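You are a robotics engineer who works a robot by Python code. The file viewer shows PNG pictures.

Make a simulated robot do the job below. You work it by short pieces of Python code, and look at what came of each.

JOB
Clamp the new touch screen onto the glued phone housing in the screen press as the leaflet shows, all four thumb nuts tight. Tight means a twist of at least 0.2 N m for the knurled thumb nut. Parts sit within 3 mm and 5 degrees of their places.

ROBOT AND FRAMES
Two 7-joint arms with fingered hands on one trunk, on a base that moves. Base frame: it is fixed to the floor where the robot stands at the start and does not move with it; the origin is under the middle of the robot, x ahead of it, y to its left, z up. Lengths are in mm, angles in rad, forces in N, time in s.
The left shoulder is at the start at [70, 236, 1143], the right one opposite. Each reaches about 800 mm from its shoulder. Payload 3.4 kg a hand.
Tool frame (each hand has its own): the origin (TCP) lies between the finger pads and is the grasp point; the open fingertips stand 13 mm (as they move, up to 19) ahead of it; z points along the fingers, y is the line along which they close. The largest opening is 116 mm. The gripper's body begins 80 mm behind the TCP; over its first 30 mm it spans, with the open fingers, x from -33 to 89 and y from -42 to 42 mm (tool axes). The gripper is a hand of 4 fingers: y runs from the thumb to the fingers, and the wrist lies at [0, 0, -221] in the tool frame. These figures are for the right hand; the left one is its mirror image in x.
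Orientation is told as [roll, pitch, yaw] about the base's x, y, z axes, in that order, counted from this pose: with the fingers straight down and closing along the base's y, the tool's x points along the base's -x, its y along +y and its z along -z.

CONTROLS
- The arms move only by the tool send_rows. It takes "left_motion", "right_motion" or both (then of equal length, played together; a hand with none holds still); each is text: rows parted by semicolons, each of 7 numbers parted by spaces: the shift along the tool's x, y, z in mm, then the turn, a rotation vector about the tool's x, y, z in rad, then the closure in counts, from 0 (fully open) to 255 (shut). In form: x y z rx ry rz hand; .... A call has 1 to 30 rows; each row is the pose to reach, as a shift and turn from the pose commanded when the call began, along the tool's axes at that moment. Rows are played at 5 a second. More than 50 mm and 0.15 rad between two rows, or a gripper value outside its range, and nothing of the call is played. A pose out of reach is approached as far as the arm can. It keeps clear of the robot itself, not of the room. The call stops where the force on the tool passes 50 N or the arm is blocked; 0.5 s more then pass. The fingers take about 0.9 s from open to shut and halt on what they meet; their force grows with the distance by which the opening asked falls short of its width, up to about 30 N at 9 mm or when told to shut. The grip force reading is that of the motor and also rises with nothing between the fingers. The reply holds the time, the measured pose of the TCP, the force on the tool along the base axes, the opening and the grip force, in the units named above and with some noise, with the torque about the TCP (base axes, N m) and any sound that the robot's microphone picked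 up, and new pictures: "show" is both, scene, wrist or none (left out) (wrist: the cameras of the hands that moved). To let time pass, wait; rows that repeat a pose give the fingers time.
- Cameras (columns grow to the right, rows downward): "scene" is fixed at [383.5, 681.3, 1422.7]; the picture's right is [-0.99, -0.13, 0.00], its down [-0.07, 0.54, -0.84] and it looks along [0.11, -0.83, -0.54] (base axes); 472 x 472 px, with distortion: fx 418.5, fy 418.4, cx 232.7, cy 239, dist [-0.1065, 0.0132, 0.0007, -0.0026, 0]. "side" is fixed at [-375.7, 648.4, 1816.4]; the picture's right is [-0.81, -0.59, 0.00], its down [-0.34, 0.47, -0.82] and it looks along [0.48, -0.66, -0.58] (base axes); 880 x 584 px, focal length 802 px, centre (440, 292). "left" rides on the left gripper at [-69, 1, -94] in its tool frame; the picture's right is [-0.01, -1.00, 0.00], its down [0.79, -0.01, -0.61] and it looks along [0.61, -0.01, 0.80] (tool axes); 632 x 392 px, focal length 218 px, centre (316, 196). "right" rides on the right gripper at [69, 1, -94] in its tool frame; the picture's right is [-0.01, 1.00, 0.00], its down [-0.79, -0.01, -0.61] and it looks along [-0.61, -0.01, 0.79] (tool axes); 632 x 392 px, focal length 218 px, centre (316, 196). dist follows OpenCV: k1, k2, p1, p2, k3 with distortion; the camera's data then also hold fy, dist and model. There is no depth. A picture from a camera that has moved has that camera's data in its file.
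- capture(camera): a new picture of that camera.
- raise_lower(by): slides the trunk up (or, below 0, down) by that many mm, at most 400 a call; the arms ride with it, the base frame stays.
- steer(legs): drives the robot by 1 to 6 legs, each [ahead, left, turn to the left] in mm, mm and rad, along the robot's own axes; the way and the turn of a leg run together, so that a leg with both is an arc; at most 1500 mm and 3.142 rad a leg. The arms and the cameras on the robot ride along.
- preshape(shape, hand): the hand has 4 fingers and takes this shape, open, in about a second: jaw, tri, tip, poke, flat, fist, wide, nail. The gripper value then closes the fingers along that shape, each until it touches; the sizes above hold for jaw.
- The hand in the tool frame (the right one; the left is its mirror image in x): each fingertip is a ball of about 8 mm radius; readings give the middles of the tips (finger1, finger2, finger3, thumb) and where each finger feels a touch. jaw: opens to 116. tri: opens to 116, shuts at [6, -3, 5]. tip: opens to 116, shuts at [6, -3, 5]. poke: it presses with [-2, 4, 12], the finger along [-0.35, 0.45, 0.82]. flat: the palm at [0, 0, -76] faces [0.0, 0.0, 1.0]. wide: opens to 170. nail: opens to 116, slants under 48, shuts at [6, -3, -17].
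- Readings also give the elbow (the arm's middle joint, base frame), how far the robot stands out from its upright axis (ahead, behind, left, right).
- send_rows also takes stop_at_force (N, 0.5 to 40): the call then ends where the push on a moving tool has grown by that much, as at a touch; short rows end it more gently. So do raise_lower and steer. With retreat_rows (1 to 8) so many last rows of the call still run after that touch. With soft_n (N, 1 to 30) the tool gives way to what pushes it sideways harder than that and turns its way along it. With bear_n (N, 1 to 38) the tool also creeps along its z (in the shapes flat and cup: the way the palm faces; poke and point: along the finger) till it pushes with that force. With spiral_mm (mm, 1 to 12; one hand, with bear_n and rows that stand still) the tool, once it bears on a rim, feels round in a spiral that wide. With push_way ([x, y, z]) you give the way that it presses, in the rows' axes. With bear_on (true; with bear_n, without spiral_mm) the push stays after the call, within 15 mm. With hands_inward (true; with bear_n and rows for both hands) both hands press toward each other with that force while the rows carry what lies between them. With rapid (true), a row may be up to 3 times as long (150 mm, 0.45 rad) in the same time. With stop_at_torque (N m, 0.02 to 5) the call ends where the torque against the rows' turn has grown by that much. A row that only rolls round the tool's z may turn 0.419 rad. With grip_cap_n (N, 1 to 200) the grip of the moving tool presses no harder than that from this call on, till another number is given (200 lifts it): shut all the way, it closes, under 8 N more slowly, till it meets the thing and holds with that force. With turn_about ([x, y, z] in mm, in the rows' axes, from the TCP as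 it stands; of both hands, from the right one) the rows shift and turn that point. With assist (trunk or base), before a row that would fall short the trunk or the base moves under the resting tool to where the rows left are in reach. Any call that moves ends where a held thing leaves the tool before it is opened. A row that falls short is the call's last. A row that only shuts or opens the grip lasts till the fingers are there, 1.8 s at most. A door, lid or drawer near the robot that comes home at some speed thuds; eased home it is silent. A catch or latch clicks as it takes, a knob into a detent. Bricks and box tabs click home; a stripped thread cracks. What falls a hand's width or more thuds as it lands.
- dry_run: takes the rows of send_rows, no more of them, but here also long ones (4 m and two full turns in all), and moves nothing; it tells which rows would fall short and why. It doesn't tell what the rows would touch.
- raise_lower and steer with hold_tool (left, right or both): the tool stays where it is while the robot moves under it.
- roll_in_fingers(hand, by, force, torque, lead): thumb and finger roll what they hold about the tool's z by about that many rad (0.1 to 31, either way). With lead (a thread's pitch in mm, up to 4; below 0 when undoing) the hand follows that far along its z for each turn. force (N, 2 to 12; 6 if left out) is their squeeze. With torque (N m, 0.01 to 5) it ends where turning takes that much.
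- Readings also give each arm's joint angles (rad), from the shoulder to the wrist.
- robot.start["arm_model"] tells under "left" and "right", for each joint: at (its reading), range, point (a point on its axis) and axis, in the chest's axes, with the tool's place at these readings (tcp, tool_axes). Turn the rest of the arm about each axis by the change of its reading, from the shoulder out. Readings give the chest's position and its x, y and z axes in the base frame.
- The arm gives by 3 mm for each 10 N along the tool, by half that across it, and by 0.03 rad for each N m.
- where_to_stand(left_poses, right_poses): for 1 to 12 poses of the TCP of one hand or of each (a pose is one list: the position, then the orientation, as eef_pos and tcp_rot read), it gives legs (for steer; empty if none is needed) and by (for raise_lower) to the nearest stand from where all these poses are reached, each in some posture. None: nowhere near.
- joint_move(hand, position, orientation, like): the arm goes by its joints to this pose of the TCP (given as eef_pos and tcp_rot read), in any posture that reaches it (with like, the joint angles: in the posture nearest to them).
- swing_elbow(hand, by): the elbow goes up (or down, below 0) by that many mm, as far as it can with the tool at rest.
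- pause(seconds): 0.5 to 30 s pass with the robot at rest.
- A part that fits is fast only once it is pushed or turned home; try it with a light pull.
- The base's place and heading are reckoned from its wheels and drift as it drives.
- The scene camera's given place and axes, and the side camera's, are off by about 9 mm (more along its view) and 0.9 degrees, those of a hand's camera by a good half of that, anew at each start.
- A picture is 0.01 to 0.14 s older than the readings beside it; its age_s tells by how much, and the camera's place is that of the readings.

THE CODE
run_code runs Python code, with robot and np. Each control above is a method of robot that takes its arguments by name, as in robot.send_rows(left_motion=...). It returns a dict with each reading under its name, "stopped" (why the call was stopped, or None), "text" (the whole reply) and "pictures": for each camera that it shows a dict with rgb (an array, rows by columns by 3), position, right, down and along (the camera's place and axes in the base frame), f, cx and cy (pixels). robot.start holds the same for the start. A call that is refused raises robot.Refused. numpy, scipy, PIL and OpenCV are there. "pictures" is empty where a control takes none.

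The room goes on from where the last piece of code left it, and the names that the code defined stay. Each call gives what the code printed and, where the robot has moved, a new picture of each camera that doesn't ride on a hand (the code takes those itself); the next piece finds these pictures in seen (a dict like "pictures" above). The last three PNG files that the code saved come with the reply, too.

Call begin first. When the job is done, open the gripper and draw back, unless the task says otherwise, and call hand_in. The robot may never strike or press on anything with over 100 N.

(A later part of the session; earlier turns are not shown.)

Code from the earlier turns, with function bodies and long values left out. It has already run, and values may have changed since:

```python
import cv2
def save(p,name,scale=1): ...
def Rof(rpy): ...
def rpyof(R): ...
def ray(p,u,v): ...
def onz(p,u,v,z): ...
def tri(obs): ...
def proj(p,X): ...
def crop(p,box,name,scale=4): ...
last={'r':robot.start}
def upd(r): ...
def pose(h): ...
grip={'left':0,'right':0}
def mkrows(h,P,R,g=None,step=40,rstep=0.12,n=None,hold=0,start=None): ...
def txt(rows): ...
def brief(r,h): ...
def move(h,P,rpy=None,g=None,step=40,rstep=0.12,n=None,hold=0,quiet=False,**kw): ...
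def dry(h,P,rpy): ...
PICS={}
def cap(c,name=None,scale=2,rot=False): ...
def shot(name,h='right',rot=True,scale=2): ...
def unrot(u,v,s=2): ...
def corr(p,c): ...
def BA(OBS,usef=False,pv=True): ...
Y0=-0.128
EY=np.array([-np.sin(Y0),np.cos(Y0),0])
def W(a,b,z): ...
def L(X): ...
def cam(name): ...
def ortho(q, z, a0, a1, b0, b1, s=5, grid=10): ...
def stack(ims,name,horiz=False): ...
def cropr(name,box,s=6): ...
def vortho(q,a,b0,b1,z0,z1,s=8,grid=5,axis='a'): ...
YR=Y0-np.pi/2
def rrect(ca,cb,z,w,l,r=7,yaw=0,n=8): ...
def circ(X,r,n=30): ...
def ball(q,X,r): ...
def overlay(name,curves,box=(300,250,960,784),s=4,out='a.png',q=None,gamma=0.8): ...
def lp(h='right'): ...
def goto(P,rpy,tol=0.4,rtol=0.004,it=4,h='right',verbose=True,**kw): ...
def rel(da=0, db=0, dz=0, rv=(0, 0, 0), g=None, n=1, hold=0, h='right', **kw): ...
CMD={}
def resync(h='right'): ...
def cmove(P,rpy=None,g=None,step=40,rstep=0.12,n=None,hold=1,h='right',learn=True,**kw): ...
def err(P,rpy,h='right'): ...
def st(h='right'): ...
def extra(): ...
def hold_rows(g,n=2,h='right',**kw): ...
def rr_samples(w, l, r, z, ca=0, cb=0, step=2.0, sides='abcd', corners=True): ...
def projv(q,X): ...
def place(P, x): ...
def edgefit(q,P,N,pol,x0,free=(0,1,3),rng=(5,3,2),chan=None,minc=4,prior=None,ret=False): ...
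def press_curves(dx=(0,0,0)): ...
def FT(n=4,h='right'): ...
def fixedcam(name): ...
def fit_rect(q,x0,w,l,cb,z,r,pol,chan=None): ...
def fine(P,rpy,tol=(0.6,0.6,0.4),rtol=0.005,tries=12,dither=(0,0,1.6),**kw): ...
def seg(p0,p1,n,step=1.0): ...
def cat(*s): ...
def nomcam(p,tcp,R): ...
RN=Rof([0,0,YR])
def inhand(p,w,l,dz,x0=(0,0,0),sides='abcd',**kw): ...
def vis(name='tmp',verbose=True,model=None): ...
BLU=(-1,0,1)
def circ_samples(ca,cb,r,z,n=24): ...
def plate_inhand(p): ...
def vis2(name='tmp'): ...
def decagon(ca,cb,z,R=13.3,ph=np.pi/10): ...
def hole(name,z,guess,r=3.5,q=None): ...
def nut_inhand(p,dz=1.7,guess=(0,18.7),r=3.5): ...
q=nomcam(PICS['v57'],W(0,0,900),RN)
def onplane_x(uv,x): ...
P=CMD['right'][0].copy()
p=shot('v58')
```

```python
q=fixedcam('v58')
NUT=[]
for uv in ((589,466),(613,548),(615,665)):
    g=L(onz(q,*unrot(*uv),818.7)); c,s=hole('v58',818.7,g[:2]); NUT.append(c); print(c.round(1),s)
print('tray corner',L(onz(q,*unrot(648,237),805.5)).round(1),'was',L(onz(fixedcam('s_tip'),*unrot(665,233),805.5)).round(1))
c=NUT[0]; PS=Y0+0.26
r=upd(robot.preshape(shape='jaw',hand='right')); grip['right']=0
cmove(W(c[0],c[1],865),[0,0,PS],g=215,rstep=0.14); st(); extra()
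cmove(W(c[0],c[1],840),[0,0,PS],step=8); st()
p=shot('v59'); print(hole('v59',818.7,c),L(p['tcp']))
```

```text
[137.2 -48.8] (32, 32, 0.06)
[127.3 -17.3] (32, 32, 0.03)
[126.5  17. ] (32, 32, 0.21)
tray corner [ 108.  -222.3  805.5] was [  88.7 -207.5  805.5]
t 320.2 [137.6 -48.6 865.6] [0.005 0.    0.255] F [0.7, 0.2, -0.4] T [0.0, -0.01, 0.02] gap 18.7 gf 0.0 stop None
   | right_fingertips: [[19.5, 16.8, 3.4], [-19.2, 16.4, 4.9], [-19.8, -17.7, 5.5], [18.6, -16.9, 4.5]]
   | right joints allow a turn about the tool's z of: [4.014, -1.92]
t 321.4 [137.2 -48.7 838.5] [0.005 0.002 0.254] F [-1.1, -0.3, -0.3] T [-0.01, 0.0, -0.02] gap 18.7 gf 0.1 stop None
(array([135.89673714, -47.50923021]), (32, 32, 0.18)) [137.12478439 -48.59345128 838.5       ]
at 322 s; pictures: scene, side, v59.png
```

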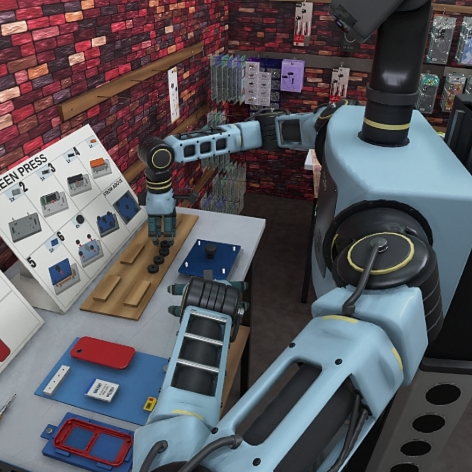

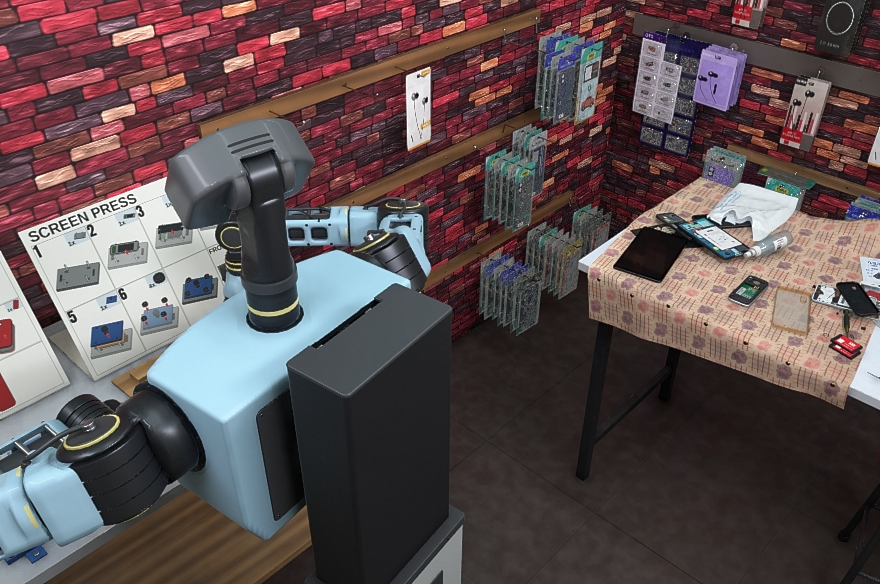

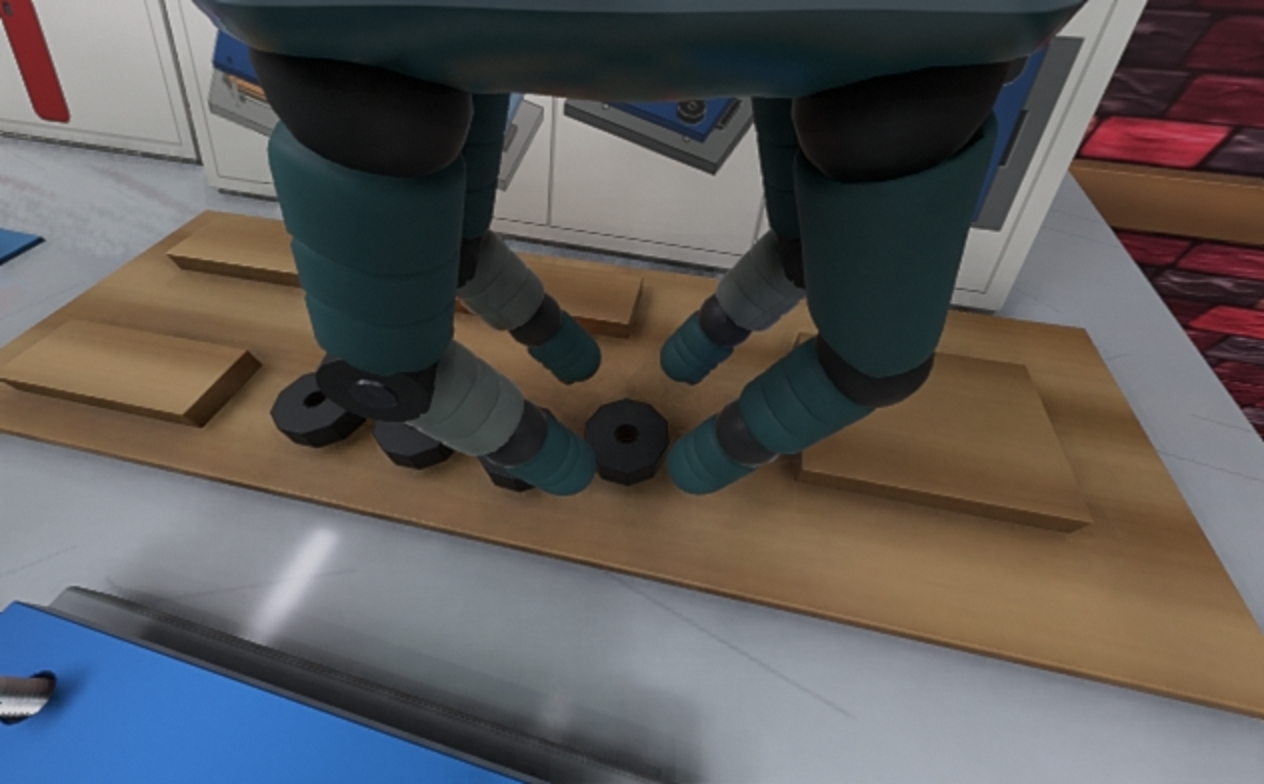

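```python
c=np.array([136.2,-47.8])
cmove(W(c[0],c[1],829),[0,0,PS],step=5,stop_at_force=2); st()
cmove(W(c[0],c[1],821.6),[0,0,PS],step=3,stop_at_force=2); st(); extra()
p=shot('v60'); print(hole('v60',818.7,c),L(p['tcp']))
hold_rows(255,4,grip_cap_n=200); st(); extra()
p=shot('v61')
resync(); P=CMD['right'][0].copy()
cmove(P+[0,0,6],n=3,hold=2); st(); extra()
p=shot('v62')
stack([cropr(v,(500,280,760,540),5) for v in ('v60','v61','v62')],'a.png',True)
```

```text
t 323.0 [136.7 -48.3 828.4] [-0.004  0.005  0.263] F [0.0, -0.3, 0.3] T [-0.02, -0.01, 0.02] gap 18.7 gf 0.0 stop None
t 324.0 [136.4 -47.5 821.9] [-0.004  0.005  0.263] F [0.7, 0.4, 0.0] T [0.05, -0.01, 0.01] gap 18.7 gf 0.1 stop None
   | right_fingertips: [[19.5, 16.8, 3.4], [-19.2, 16.4, 4.9], [-19.8, -17.7, 5.5], [18.6, -16.9, 4.5]]
   | right joints allow a turn about the tool's z of: [4.363, -1.92]
(array([138.0176817 , -46.84787022]), (32, 32, 0.33)) [136.37651197 -47.47985872 821.8       ]
t 326.6 [136.4 -47.5 821.8] [-0.004  0.005  0.263] F [1.1, -0.7, -0.6] T [-0.03, -0.01, 0.0] gap 0.0 gf 28.6 stop None
   | right_mean force: [0.06, 0.08, 0.15]
   | right_fingertips: [[19.1, 4.6, 4.1], [-18.9, 3.8, 3.1], [-18.4, -1.3, 3.0], [19.4, -1.8, 3.7]]
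   | right joints allow a turn about the tool's z of: [4.363, -1.92]
t 328.1 [135.9 -47.6 826.9] [-0.004  0.005  0.263] F [0.3, -0.5, -0.8] T [-0.01, 0.0, 0.01] gap 0.0 gf 30.1 stop None
   | right_mean force: [0.0, 0.1, 0.21]
   | right_fingertips: [[19.1, 4.6, 4.1], [-18.9, 3.8, 3.1], [-18.4, -1.3, 3.0], [19.1, -0.7, 2.3]]
   | right joints allow a turn about the tool's z of: [4.363, -1.92]
at 329 s; pictures: scene, side, v61.png, v62.png, a.png
```

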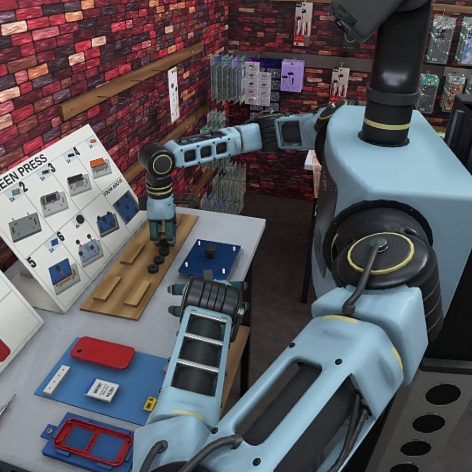

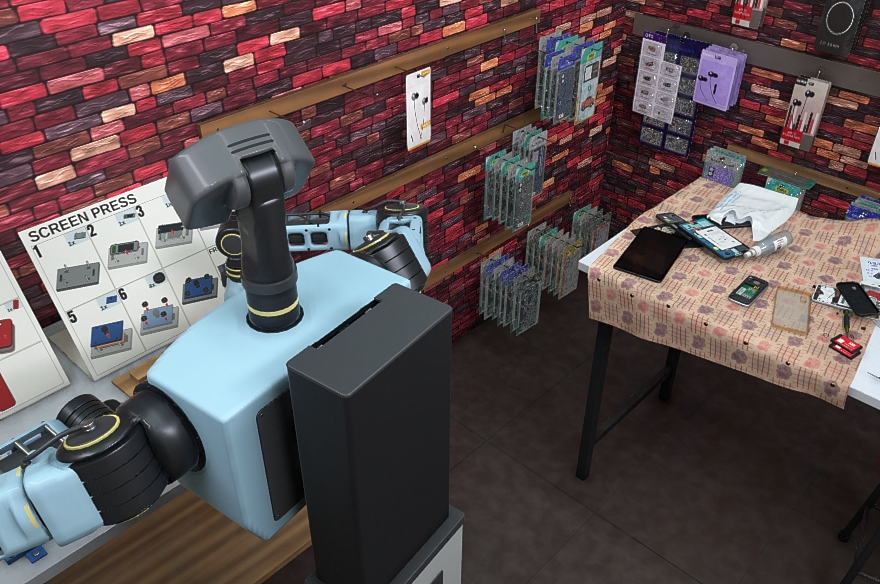

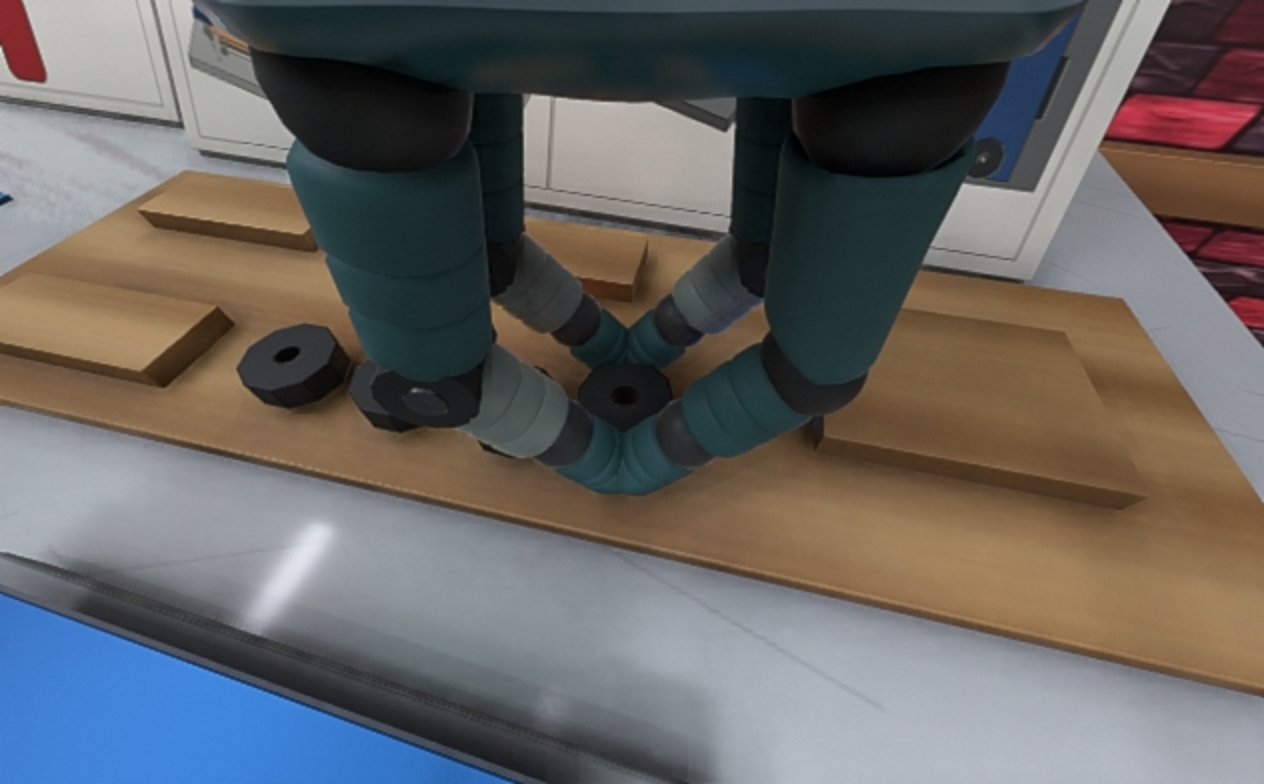

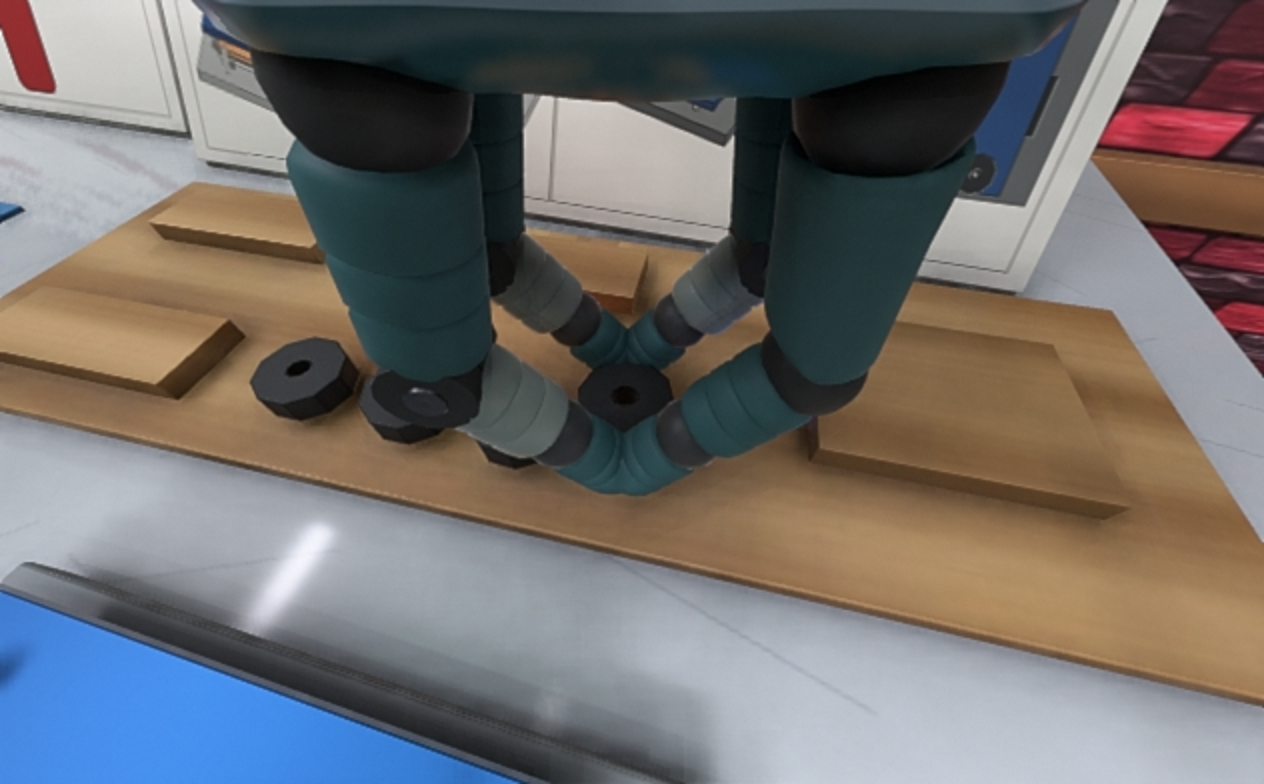

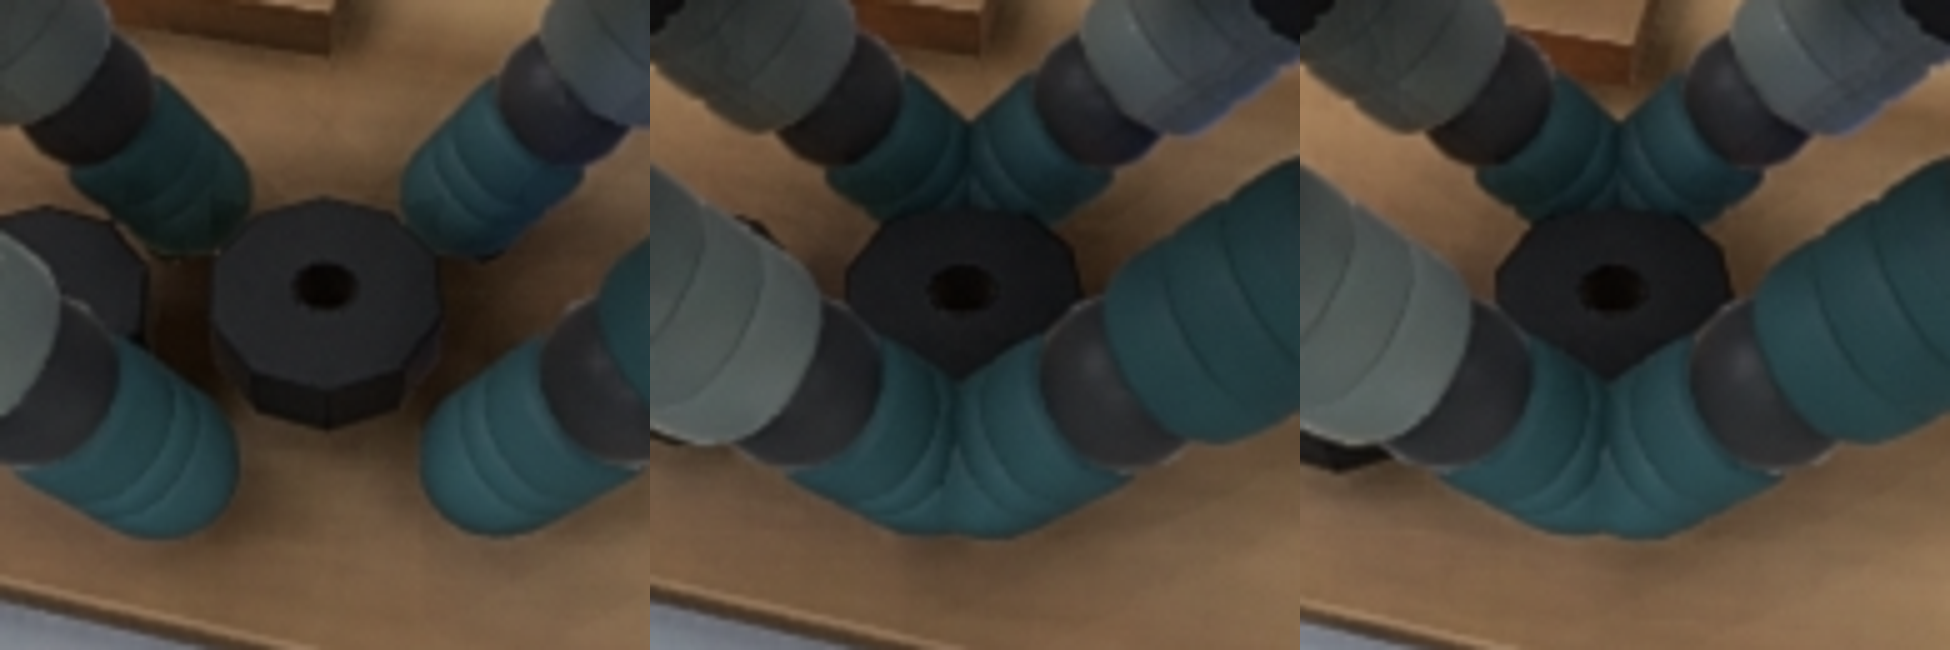

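```python
ims=[]
for z in (823,821.8,821,820.2):
    cmove(W(c[0],c[1],z),[0,0,PS],hold=4); st(); extra()
    p=cap('right'); PICS['t']=p; ims.append(cropr('t',(540,320,720,500),5))
stack(ims,'a.png',True)
```

```text
t 329.7 [135.1 -47.5 823.1] [ 0.006 -0.006  0.253] F [-0.1, 0.6, -0.3] T [-0.04, 0.02, -0.02] gap 0.0 gf 30.2 stop None
   | right_mean force: [0.27, 0.14, 0.17]
   | right_fingertips: [[19.1, 4.6, 4.1], [-18.9, 3.8, 3.1], [-18.4, -1.3, 3.0], [19.1, -0.7, 2.3]]
   | right joints allow a turn about the tool's z of: [4.363, -1.92]
t 330.8 [135.8 -48.4 821.8] [ 0.006 -0.006  0.253] F [0.5, 0.3, 0.1] T [-0.01, 0.0, -0.01] gap 0.0 gf 29.8 stop None
   | right_mean force: [-0.02, 0.25, -0.28]
   | right_fingertips: [[19.1, 4.6, 4.1], [-18.9, 3.8, 3.1], [-18.4, -1.3, 3.0], [19.1, -0.7, 2.3]]
   | right joints allow a turn about the tool's z of: [4.363, -1.92]
t 331.9 [136.9 -47.1 820.9] [-0.005 -0.003  0.262] F [1.1, -0.8, 0.3] T [-0.02, 0.01, 0.03] gap 0.0 gf 30.2 stop None
   | right_mean force: [0.17, 0.09, 0.06]
   | right_fingertips: [[19.1, 4.6, 4.1], [-18.9, 3.8, 3.1], [-18.4, -1.3, 3.0], [19.1, -0.7, 2.3]]
   | right joints allow a turn about the tool's z of: [4.363, -1.92]
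t 333.0 [137.  -47.3 821. ] [-0.003 -0.003  0.262] F [-0.3, -0.7, -0.2] T [0.01, -0.01, 0.03] gap 0.0 gf 30.0 stop None
   | right_mean force: [-0.03, 0.31, -0.12]
   | right_fingertips: [[19.1, 4.6, 4.1], [-18.9, 3.8, 3.1], [-18.4, -1.3, 3.0], [19.1, -0.7, 2.3]]
   | right joints allow a turn about the tool's z of: [4.363, -1.92]
at 333 s; pictures: scene, side, a.png
```

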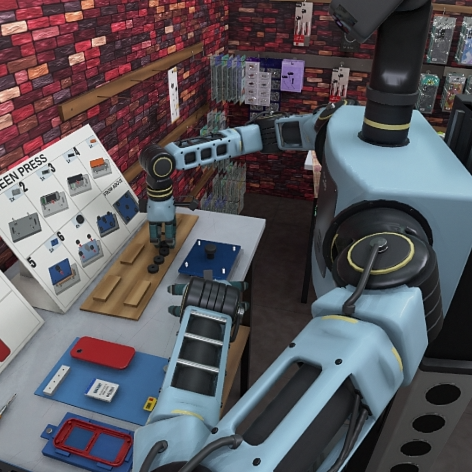

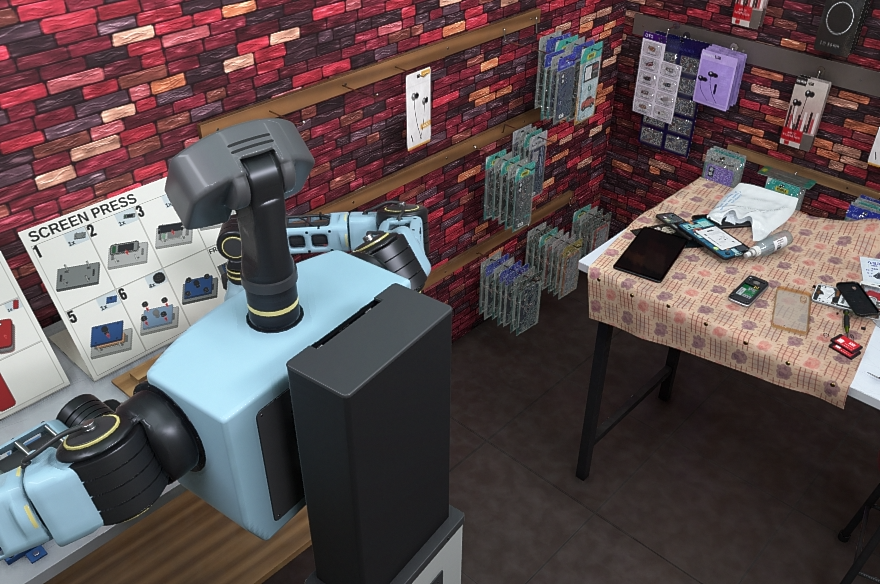

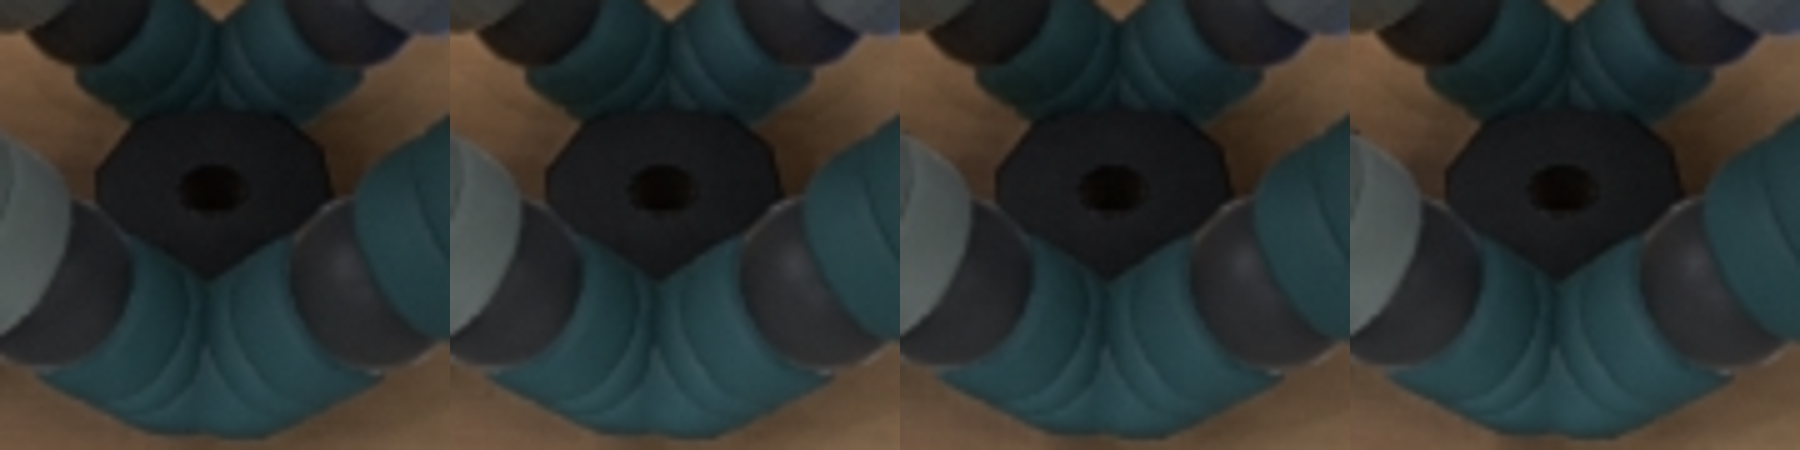

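```python
ims=[]
for dz in (-1,-0.8,-0.8):
    r=rel(0,0,dz,hold=4); st(); extra()
    p=cap('right'); PICS['t']=p; ims.append(cropr('t',(540,320,720,500),5))
    if r['right_mean force'][2]>2.5: break
stack(ims,'a.png',True)
```

```text
t 334.1 [136.8 -47.  820.7] [-0.003 -0.003  0.262] F [0.5, 0.5, 1.4] T [0.04, -0.02, -0.03] gap 0.0 gf 30.5 stop None
   | right_mean force: [0.09, 0.14, 1.09]
   | right_fingertips: [[19.1, 4.6, 4.1], [-18.9, 3.8, 3.1], [-18.4, -1.3, 3.0], [19.1, -0.7, 2.3]]
   | right joints allow a turn about the tool's z of: [4.363, -1.92]
t 335.2 [136.7 -46.9 820.6] [-0.005 -0.003  0.262] F [1.3, -1.2, 4.5] T [0.01, 0.05, 0.01] gap 0.0 gf 29.8 stop None
   | right_mean force: [0.55, -0.29, 3.66]
   | right_fingertips: [[19.1, 4.6, 4.1], [-18.9, 3.8, 3.1], [-18.4, -1.3, 3.0], [18.4, -1.2, 3.2]]
   | right joints allow a turn about the tool's z of: [4.363, -1.92]
at 335 s; pictures: scene, side, a.png
```

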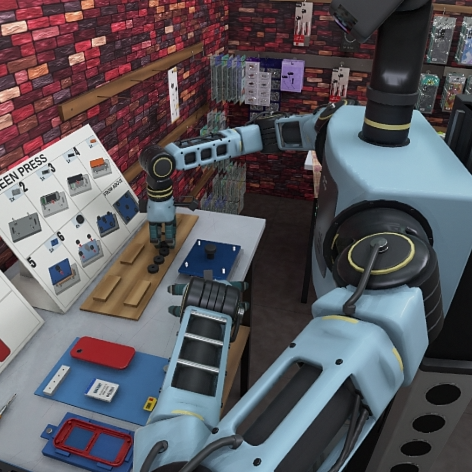

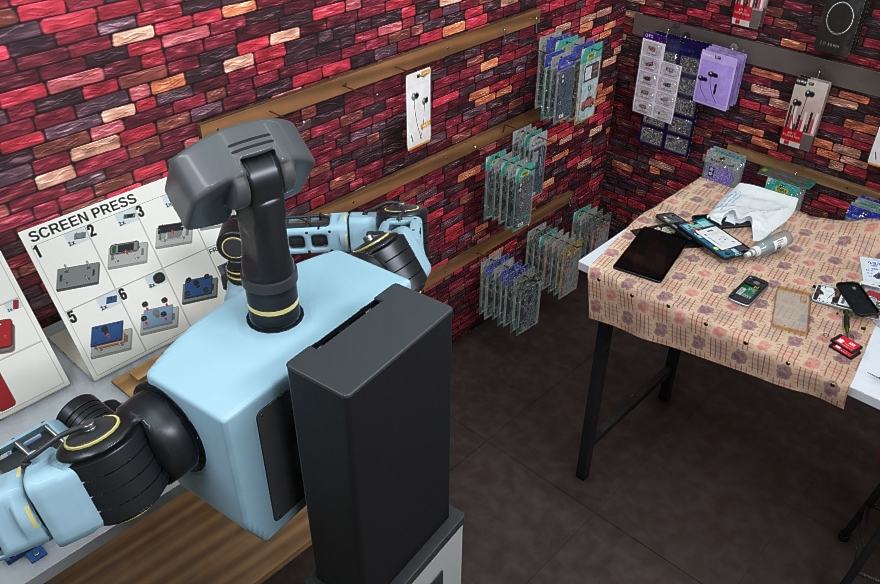

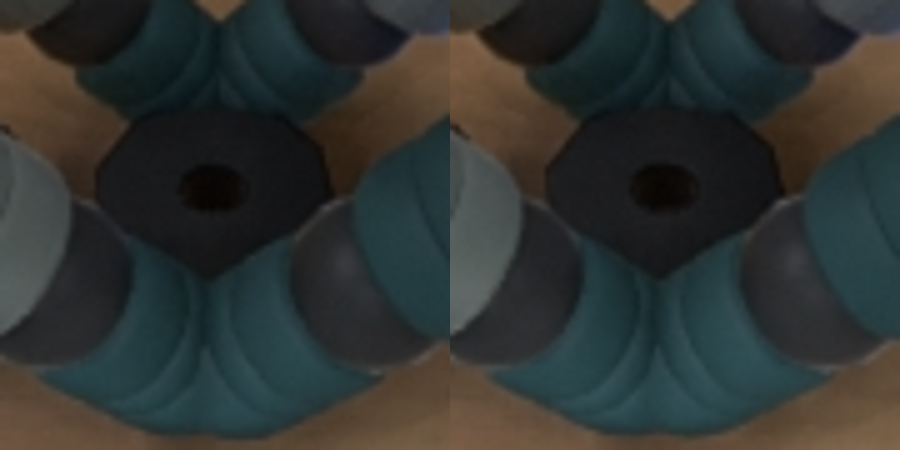

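```python
resync(); P=CMD['right'][0].copy()
cmove(P+[0,0,70],step=12)
PLP,PLN=rr_samples(111.5,131,1,0,step=2)
q=fixedcam('v48'); x,s=edgefit(q,PLP,PLN,-1,[0,0,833,0,0,0],chan=BLU,minc=8,free=(0,1,2,3),rng=(6,3,2)); print('plate',x.round(3),s); XP48=x
STUD={}
for n,(sa,sb) in dict(FR=(1,-1),NR=(-1,-1),FL=(1,1),NL=(-1,1)).items(): STUD[n]=np.array([44.2*sa,45*sb])
ims=[]
for n in STUD:
    uv=proj(q,W(*STUD[n],843.1)); u,v=2*(632-uv[0]),2*(392-uv[1])
    ims.append(overlay('v48',[circ(W(*STUD[n],843.1),2.0),circ(W(*STUD[n],833),3.0)],box=(int(u/2)*2-30,int(v/2)*2-30,int(u/2)*2+30,int(v/2)*2+30),s=12,out=None,q=q))
stack(ims,'a.png',True)
cmove(W(60,-45,890),[0,0,Y0+1.2],rstep=0.14)
cmove(W(44.2,-45,880),[0,0,Y0+2.3],rstep=0.14); st(); extra(); print(last['r']['right_joint angles'])
p=shot('v63')
```

```text
plate [ -0.211   0.421 834.218  -0.003   0.      0.   ] (238, 238, 0.11)
t 341.2 [ 44.4 -43.4 879.3] [ 0.    -0.002  2.298] F [-0.6, 0.1, -0.2] T [-0.01, 0.0, -0.04] gap 0.0 gf 30.5 stop None
   | right_fingertips: [[19.1, 4.6, 4.1], [-18.9, 3.8, 3.1], [-18.4, -1.3, 3.0], [18.6, -1.5, 2.0]]
   | right joints allow a turn about the tool's z of: [5.76, -0.175]
[0.96, 1.271, -1.096, 2.203, 1.367, -1.58, -2.85]
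at 342 s; pictures: scene, side, a.png, v63.png
```

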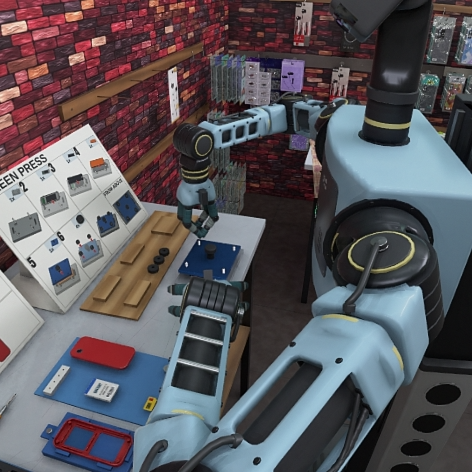

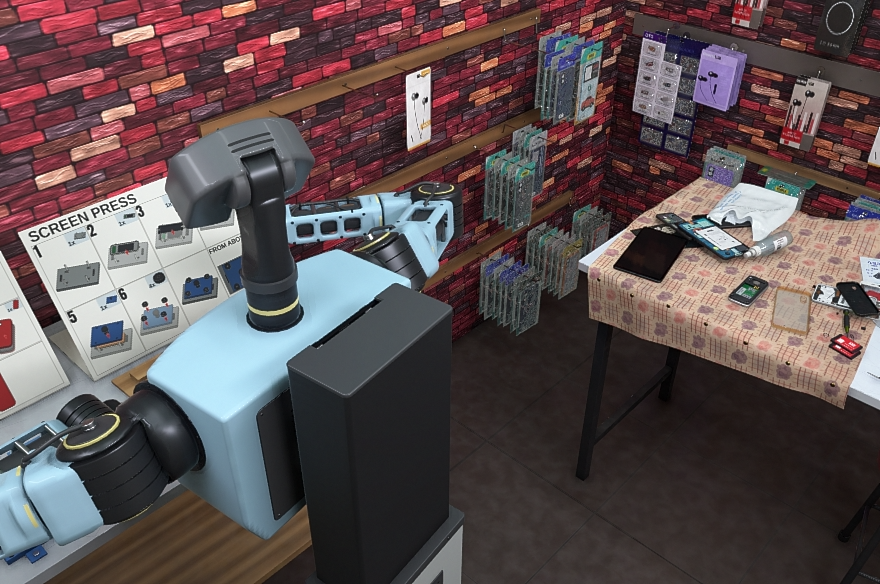

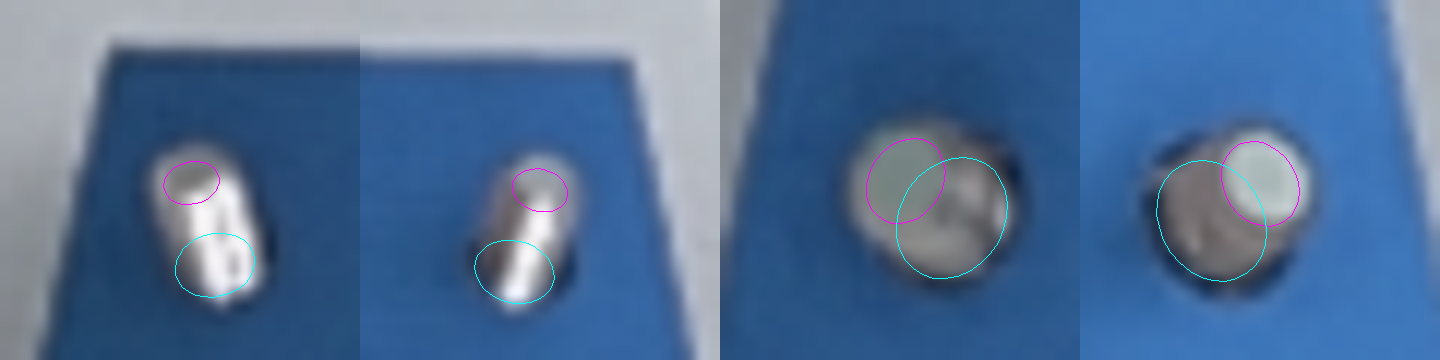

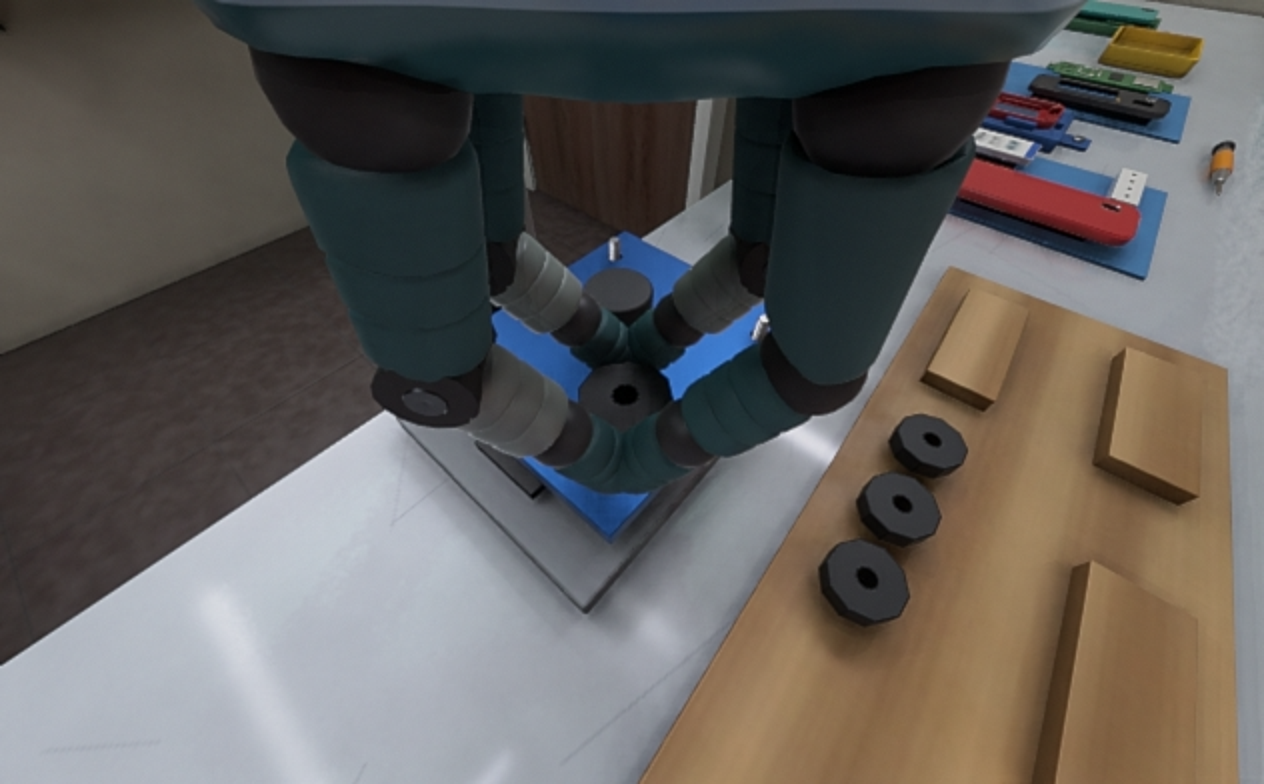

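```python
def mk_mask(polys_out,polys_in):
    m=np.ones((784,1264),np.uint8)
    for pl in polys_out: cv2.fillPoly(m,[np.array(pl,np.int32)],0)
    for pl in polys_in: cv2.fillPoly(m,[np.array(pl,np.int32)],1)
    m=cv2.erode(m,np.ones((11,11),np.uint8)); return m[::-2,::-2]>0
MASK_SHUT=mk_mask([[(190,0),(250,55),(285,150),(345,330),(370,400),(395,430),(465,434),(560,482),(610,497),(645,497),(720,464),(800,422),(865,405),(910,290),(978,150),(1010,60),(1085,0)]],
   [[(525,100),(728,100),(728,230),(675,285),(628,325),(580,280),(525,228)],[(497,315),(570,360),(578,392),(500,343)],[(757,313),(685,365),(675,390),(762,338)]])
MASK_OPEN=mk_mask([[(190,0),(250,55),(252,150),(270,340),(275,390),(340,425),(400,432),(500,490),(560,500),(600,470),(660,470),(690,500),(760,490),(880,415),(970,385),(1005,120),(1010,60),(1085,0)]],
   [[(505,100),(750,100),(760,230),(705,290),(660,345),(600,345),(555,290),(495,225)]])
def platefit(name,mask,free=(0,1),verbose=False,x0=None):
    q=fixedcam(name); cl=L(q['position']); P=PLP.copy()
    out=((cl[:2]-P[:,:2])*PLN[:,:2]).sum(1)>0; P[out,2]=-8
    x=XP48.copy() if x0 is None else x0
    for rng in ((6,4),(3,2)):
        uv=projv(q,place(P,x)); ok=(uv[:,0]>2)&(uv[:,0]<630)&(uv[:,1]>2)&(uv[:,1]<390)
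        ok[ok]=mask[uv[ok,1].astype(int),uv[ok,0].astype(int)]
        x,s=edgefit(q,P[ok],PLN[ok],-1,x,chan=BLU,minc=10,free=free,rng=rng)
    return x,s
def nut_tool(p,dz=2.1,guess=(0.8,0)):
    c,s=nut_inhand(p,dz,guess); return np.array([c[1],c[0]]),s   # tool x,y
def look_stud(n,name='t',mask=None,verbose=True,nut=True):
    r=last['r']; p=cap('right'); PICS[name]=p; p['tcp']=np.array(r['right_eef_pos']); p['R']=Rof(r['right_tcp_rot'])
    x,s=platefit(name,MASK_SHUT if mask is None else mask)
    S=STUD[n]+[0,-0.2]+(x-XP48)[:2]
    nt,ns=nut_tool(p) if nut else (np.zeros(2),None)
    Nw=L(p['tcp']+p['R']@np.array([0.5*nt[0],nt[1],10]))
    e=S-Nw[:2]
    if verbose: print('err',e.round(2),'tcp',L(p['tcp']).round(1),'psi',round(rpyof(p['R'])[2]-Y0,2),'off',(x-XP48)[:2].round(2),s,'nut',nt.round(2),ns,'F',r.get('right_mean force'),'T',r['right_torque'],r['stopped'])
    return e
print(platefit('v63',MASK_SHUT),platefit('v63',MASK_SHUT,free=(0,1,2,3)))
e=look_stud('FR')
rel(e[0],e[1],-12,n=3,hold=2); e=look_stud('FR')
rel(e[0],e[1],-5,n=2,hold=2,stop_at_force=2); e=look_stud('FR','v64')
x,s=platefit('v64',MASK_SHUT); print(platefit('v64',MASK_SHUT,free=(0,1,2,3)))
overlay('v64',[rrect(x[0],x[1],x[2],111.5,131,1,x[3]),rrect(x[0],x[1],x[2]-8,111.5,131,1,x[3]),circ(W(*(STUD['FR']+(x-XP48)[:2]),843.1),3)],box=(400,180,860,620),q=fixedcam('v64'),s=5)
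```

```text
(array([ -0.35048032,  -0.07116673, 834.21768135,  -0.00268287,   0.        ,   0.        ]), (53, 67, 0.29)) (array([ -2.86202204,   2.20452729, 831.88768629,  -0.00429133,   0.        ,   0.        ]), (60, 62, 0.09))
err [ 1.02 -1.15] tcp [ 44.4 -43.4 879.4] psi 2.3 off [-0.16 -0.05] (58, 67, 0.61) nut [-0.73  1.5 ] (32, 32, 0.1) F [0.13, 0.03, 0.01] T [-0.02, 0.03, -0.01] None
err [ 0.74 -3.02] tcp [ 44.2 -43.4 867.3] psi 2.3 off [-0.65 -1.95] (52, 67, 0.23) nut [-0.73  1.51] (32, 32, 0.08) F [0.13, 0.68, 0.18] T [0.0, 0.01, -0.02] None
err [0.05 0.73] tcp [ 46.6 -49.  862.1] psi 2.3 off [ 1.1  -3.84] (55, 61, 0.15) nut [-0.74  1.52] (32, 32, 0.07) F [0.14, 0.12, -0.07] T [0.0, -0.01, -0.04] None
(array([  0.04716222,  -2.24421738, 833.36815601,   0.00074095,   0.        ,   0.        ]), (54, 60, 0.09))
at 344 s; pictures: scene, side, a.png
```

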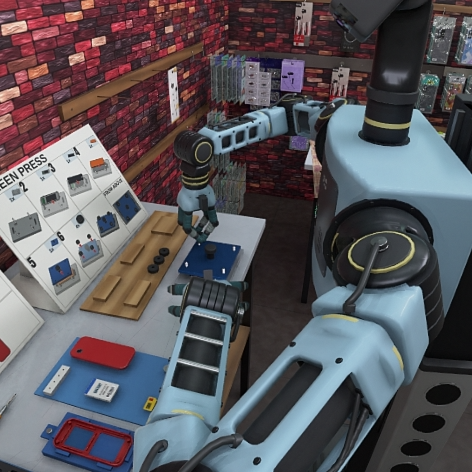

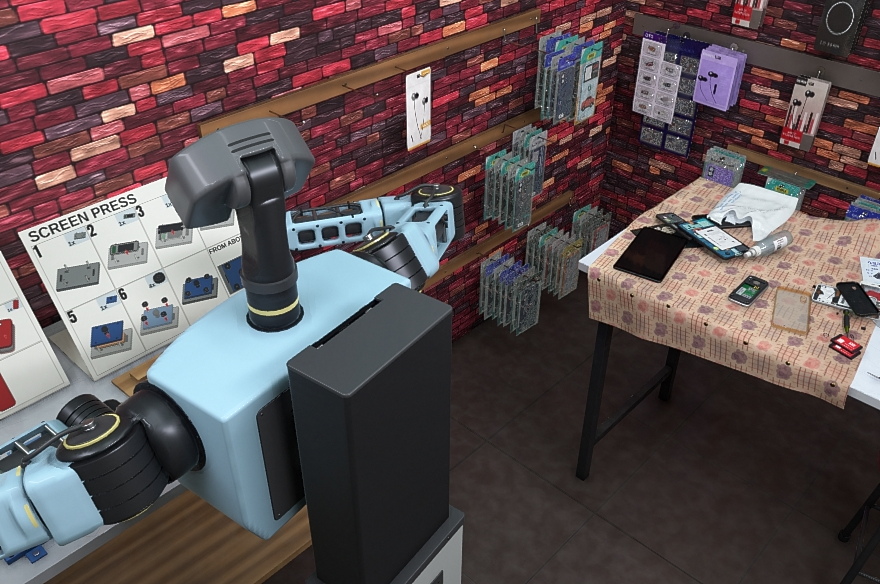

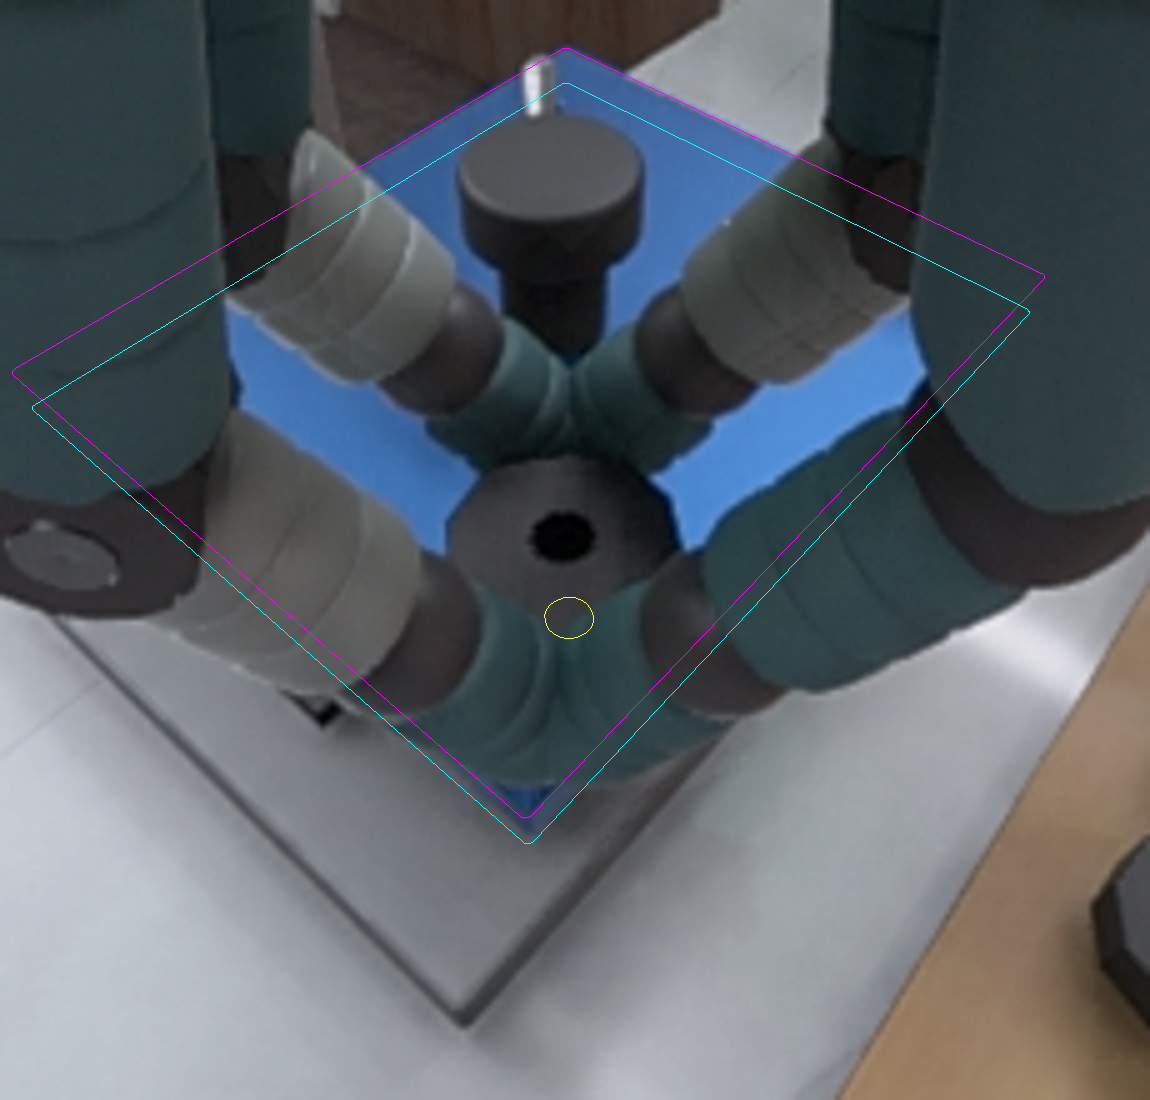

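```python
PRP,PRN=rr_samples(118.8,169.2,2,0,step=1.5)
def pressfit(name,mask,free=(0,1),maxd=75):
    q=fixedcam(name); cl=L(q['position'])
    out=((cl[:2]-PRP[:,:2])*PRN[:,:2]).sum(1)>4
    sel=out&(np.linalg.norm(PRP[:,:2]-cl[:2],axis=1)<maxd)
    x=np.array([0,0,810.7,0,0,0.])
    for rng in ((6,4),(2,2)):
        uv=projv(q,place(PRP,x)); ok=sel&(uv[:,0]>2)&(uv[:,0]<630)&(uv[:,1]>2)&(uv[:,1]<390)
        ok[ok]=mask[uv[ok,1].astype(int),uv[ok,0].astype(int)]
        x,s=edgefit(q,PRP[ok],PRN[ok],-1,x,minc=5,free=free,rng=rng)
    return x,s
for v in ('v63','v64'): print(pressfit(v,MASK_SHUT),pressfit(v,MASK_SHUT,free=(0,1,3),maxd=120))
x,s=pressfit('v64',MASK_SHUT)
overlay('v64',[rrect(x[0],x[1],x[2],118.8,169.2,1,x[3]),rrect(x[0]-0.2,x[1]+0.4,833.3,111.5,131,1,x[3]-0.003),circ(W(*(STUD['FR']+x[:2]),843.1),3),circ(W(*(STUD['NL']+x[:2]),843.1),3)],box=(400,180,860,620),q=fixedcam('v64'),s=5)
```

```text
(array([  0.05924218,   0.3127601 , 810.7       ,   0.        ,   0.        ,   0.        ]), (60, 61, 0.15)) (array([  0.14808828,   0.32650514, 810.7       ,  -0.00119551,   0.        ,   0.        ]), (95, 96, 0.15))
(array([  0.57621296,  -1.96966139, 810.7       ,   0.        ,   0.        ,   0.        ]), (48, 48, 0.11)) (array([  0.46164546,  -2.01698848, 810.7       ,   0.0016096 ,   0.        ,   0.        ]), (76, 76, 0.14))
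at 344 s; pictures: a.png
```

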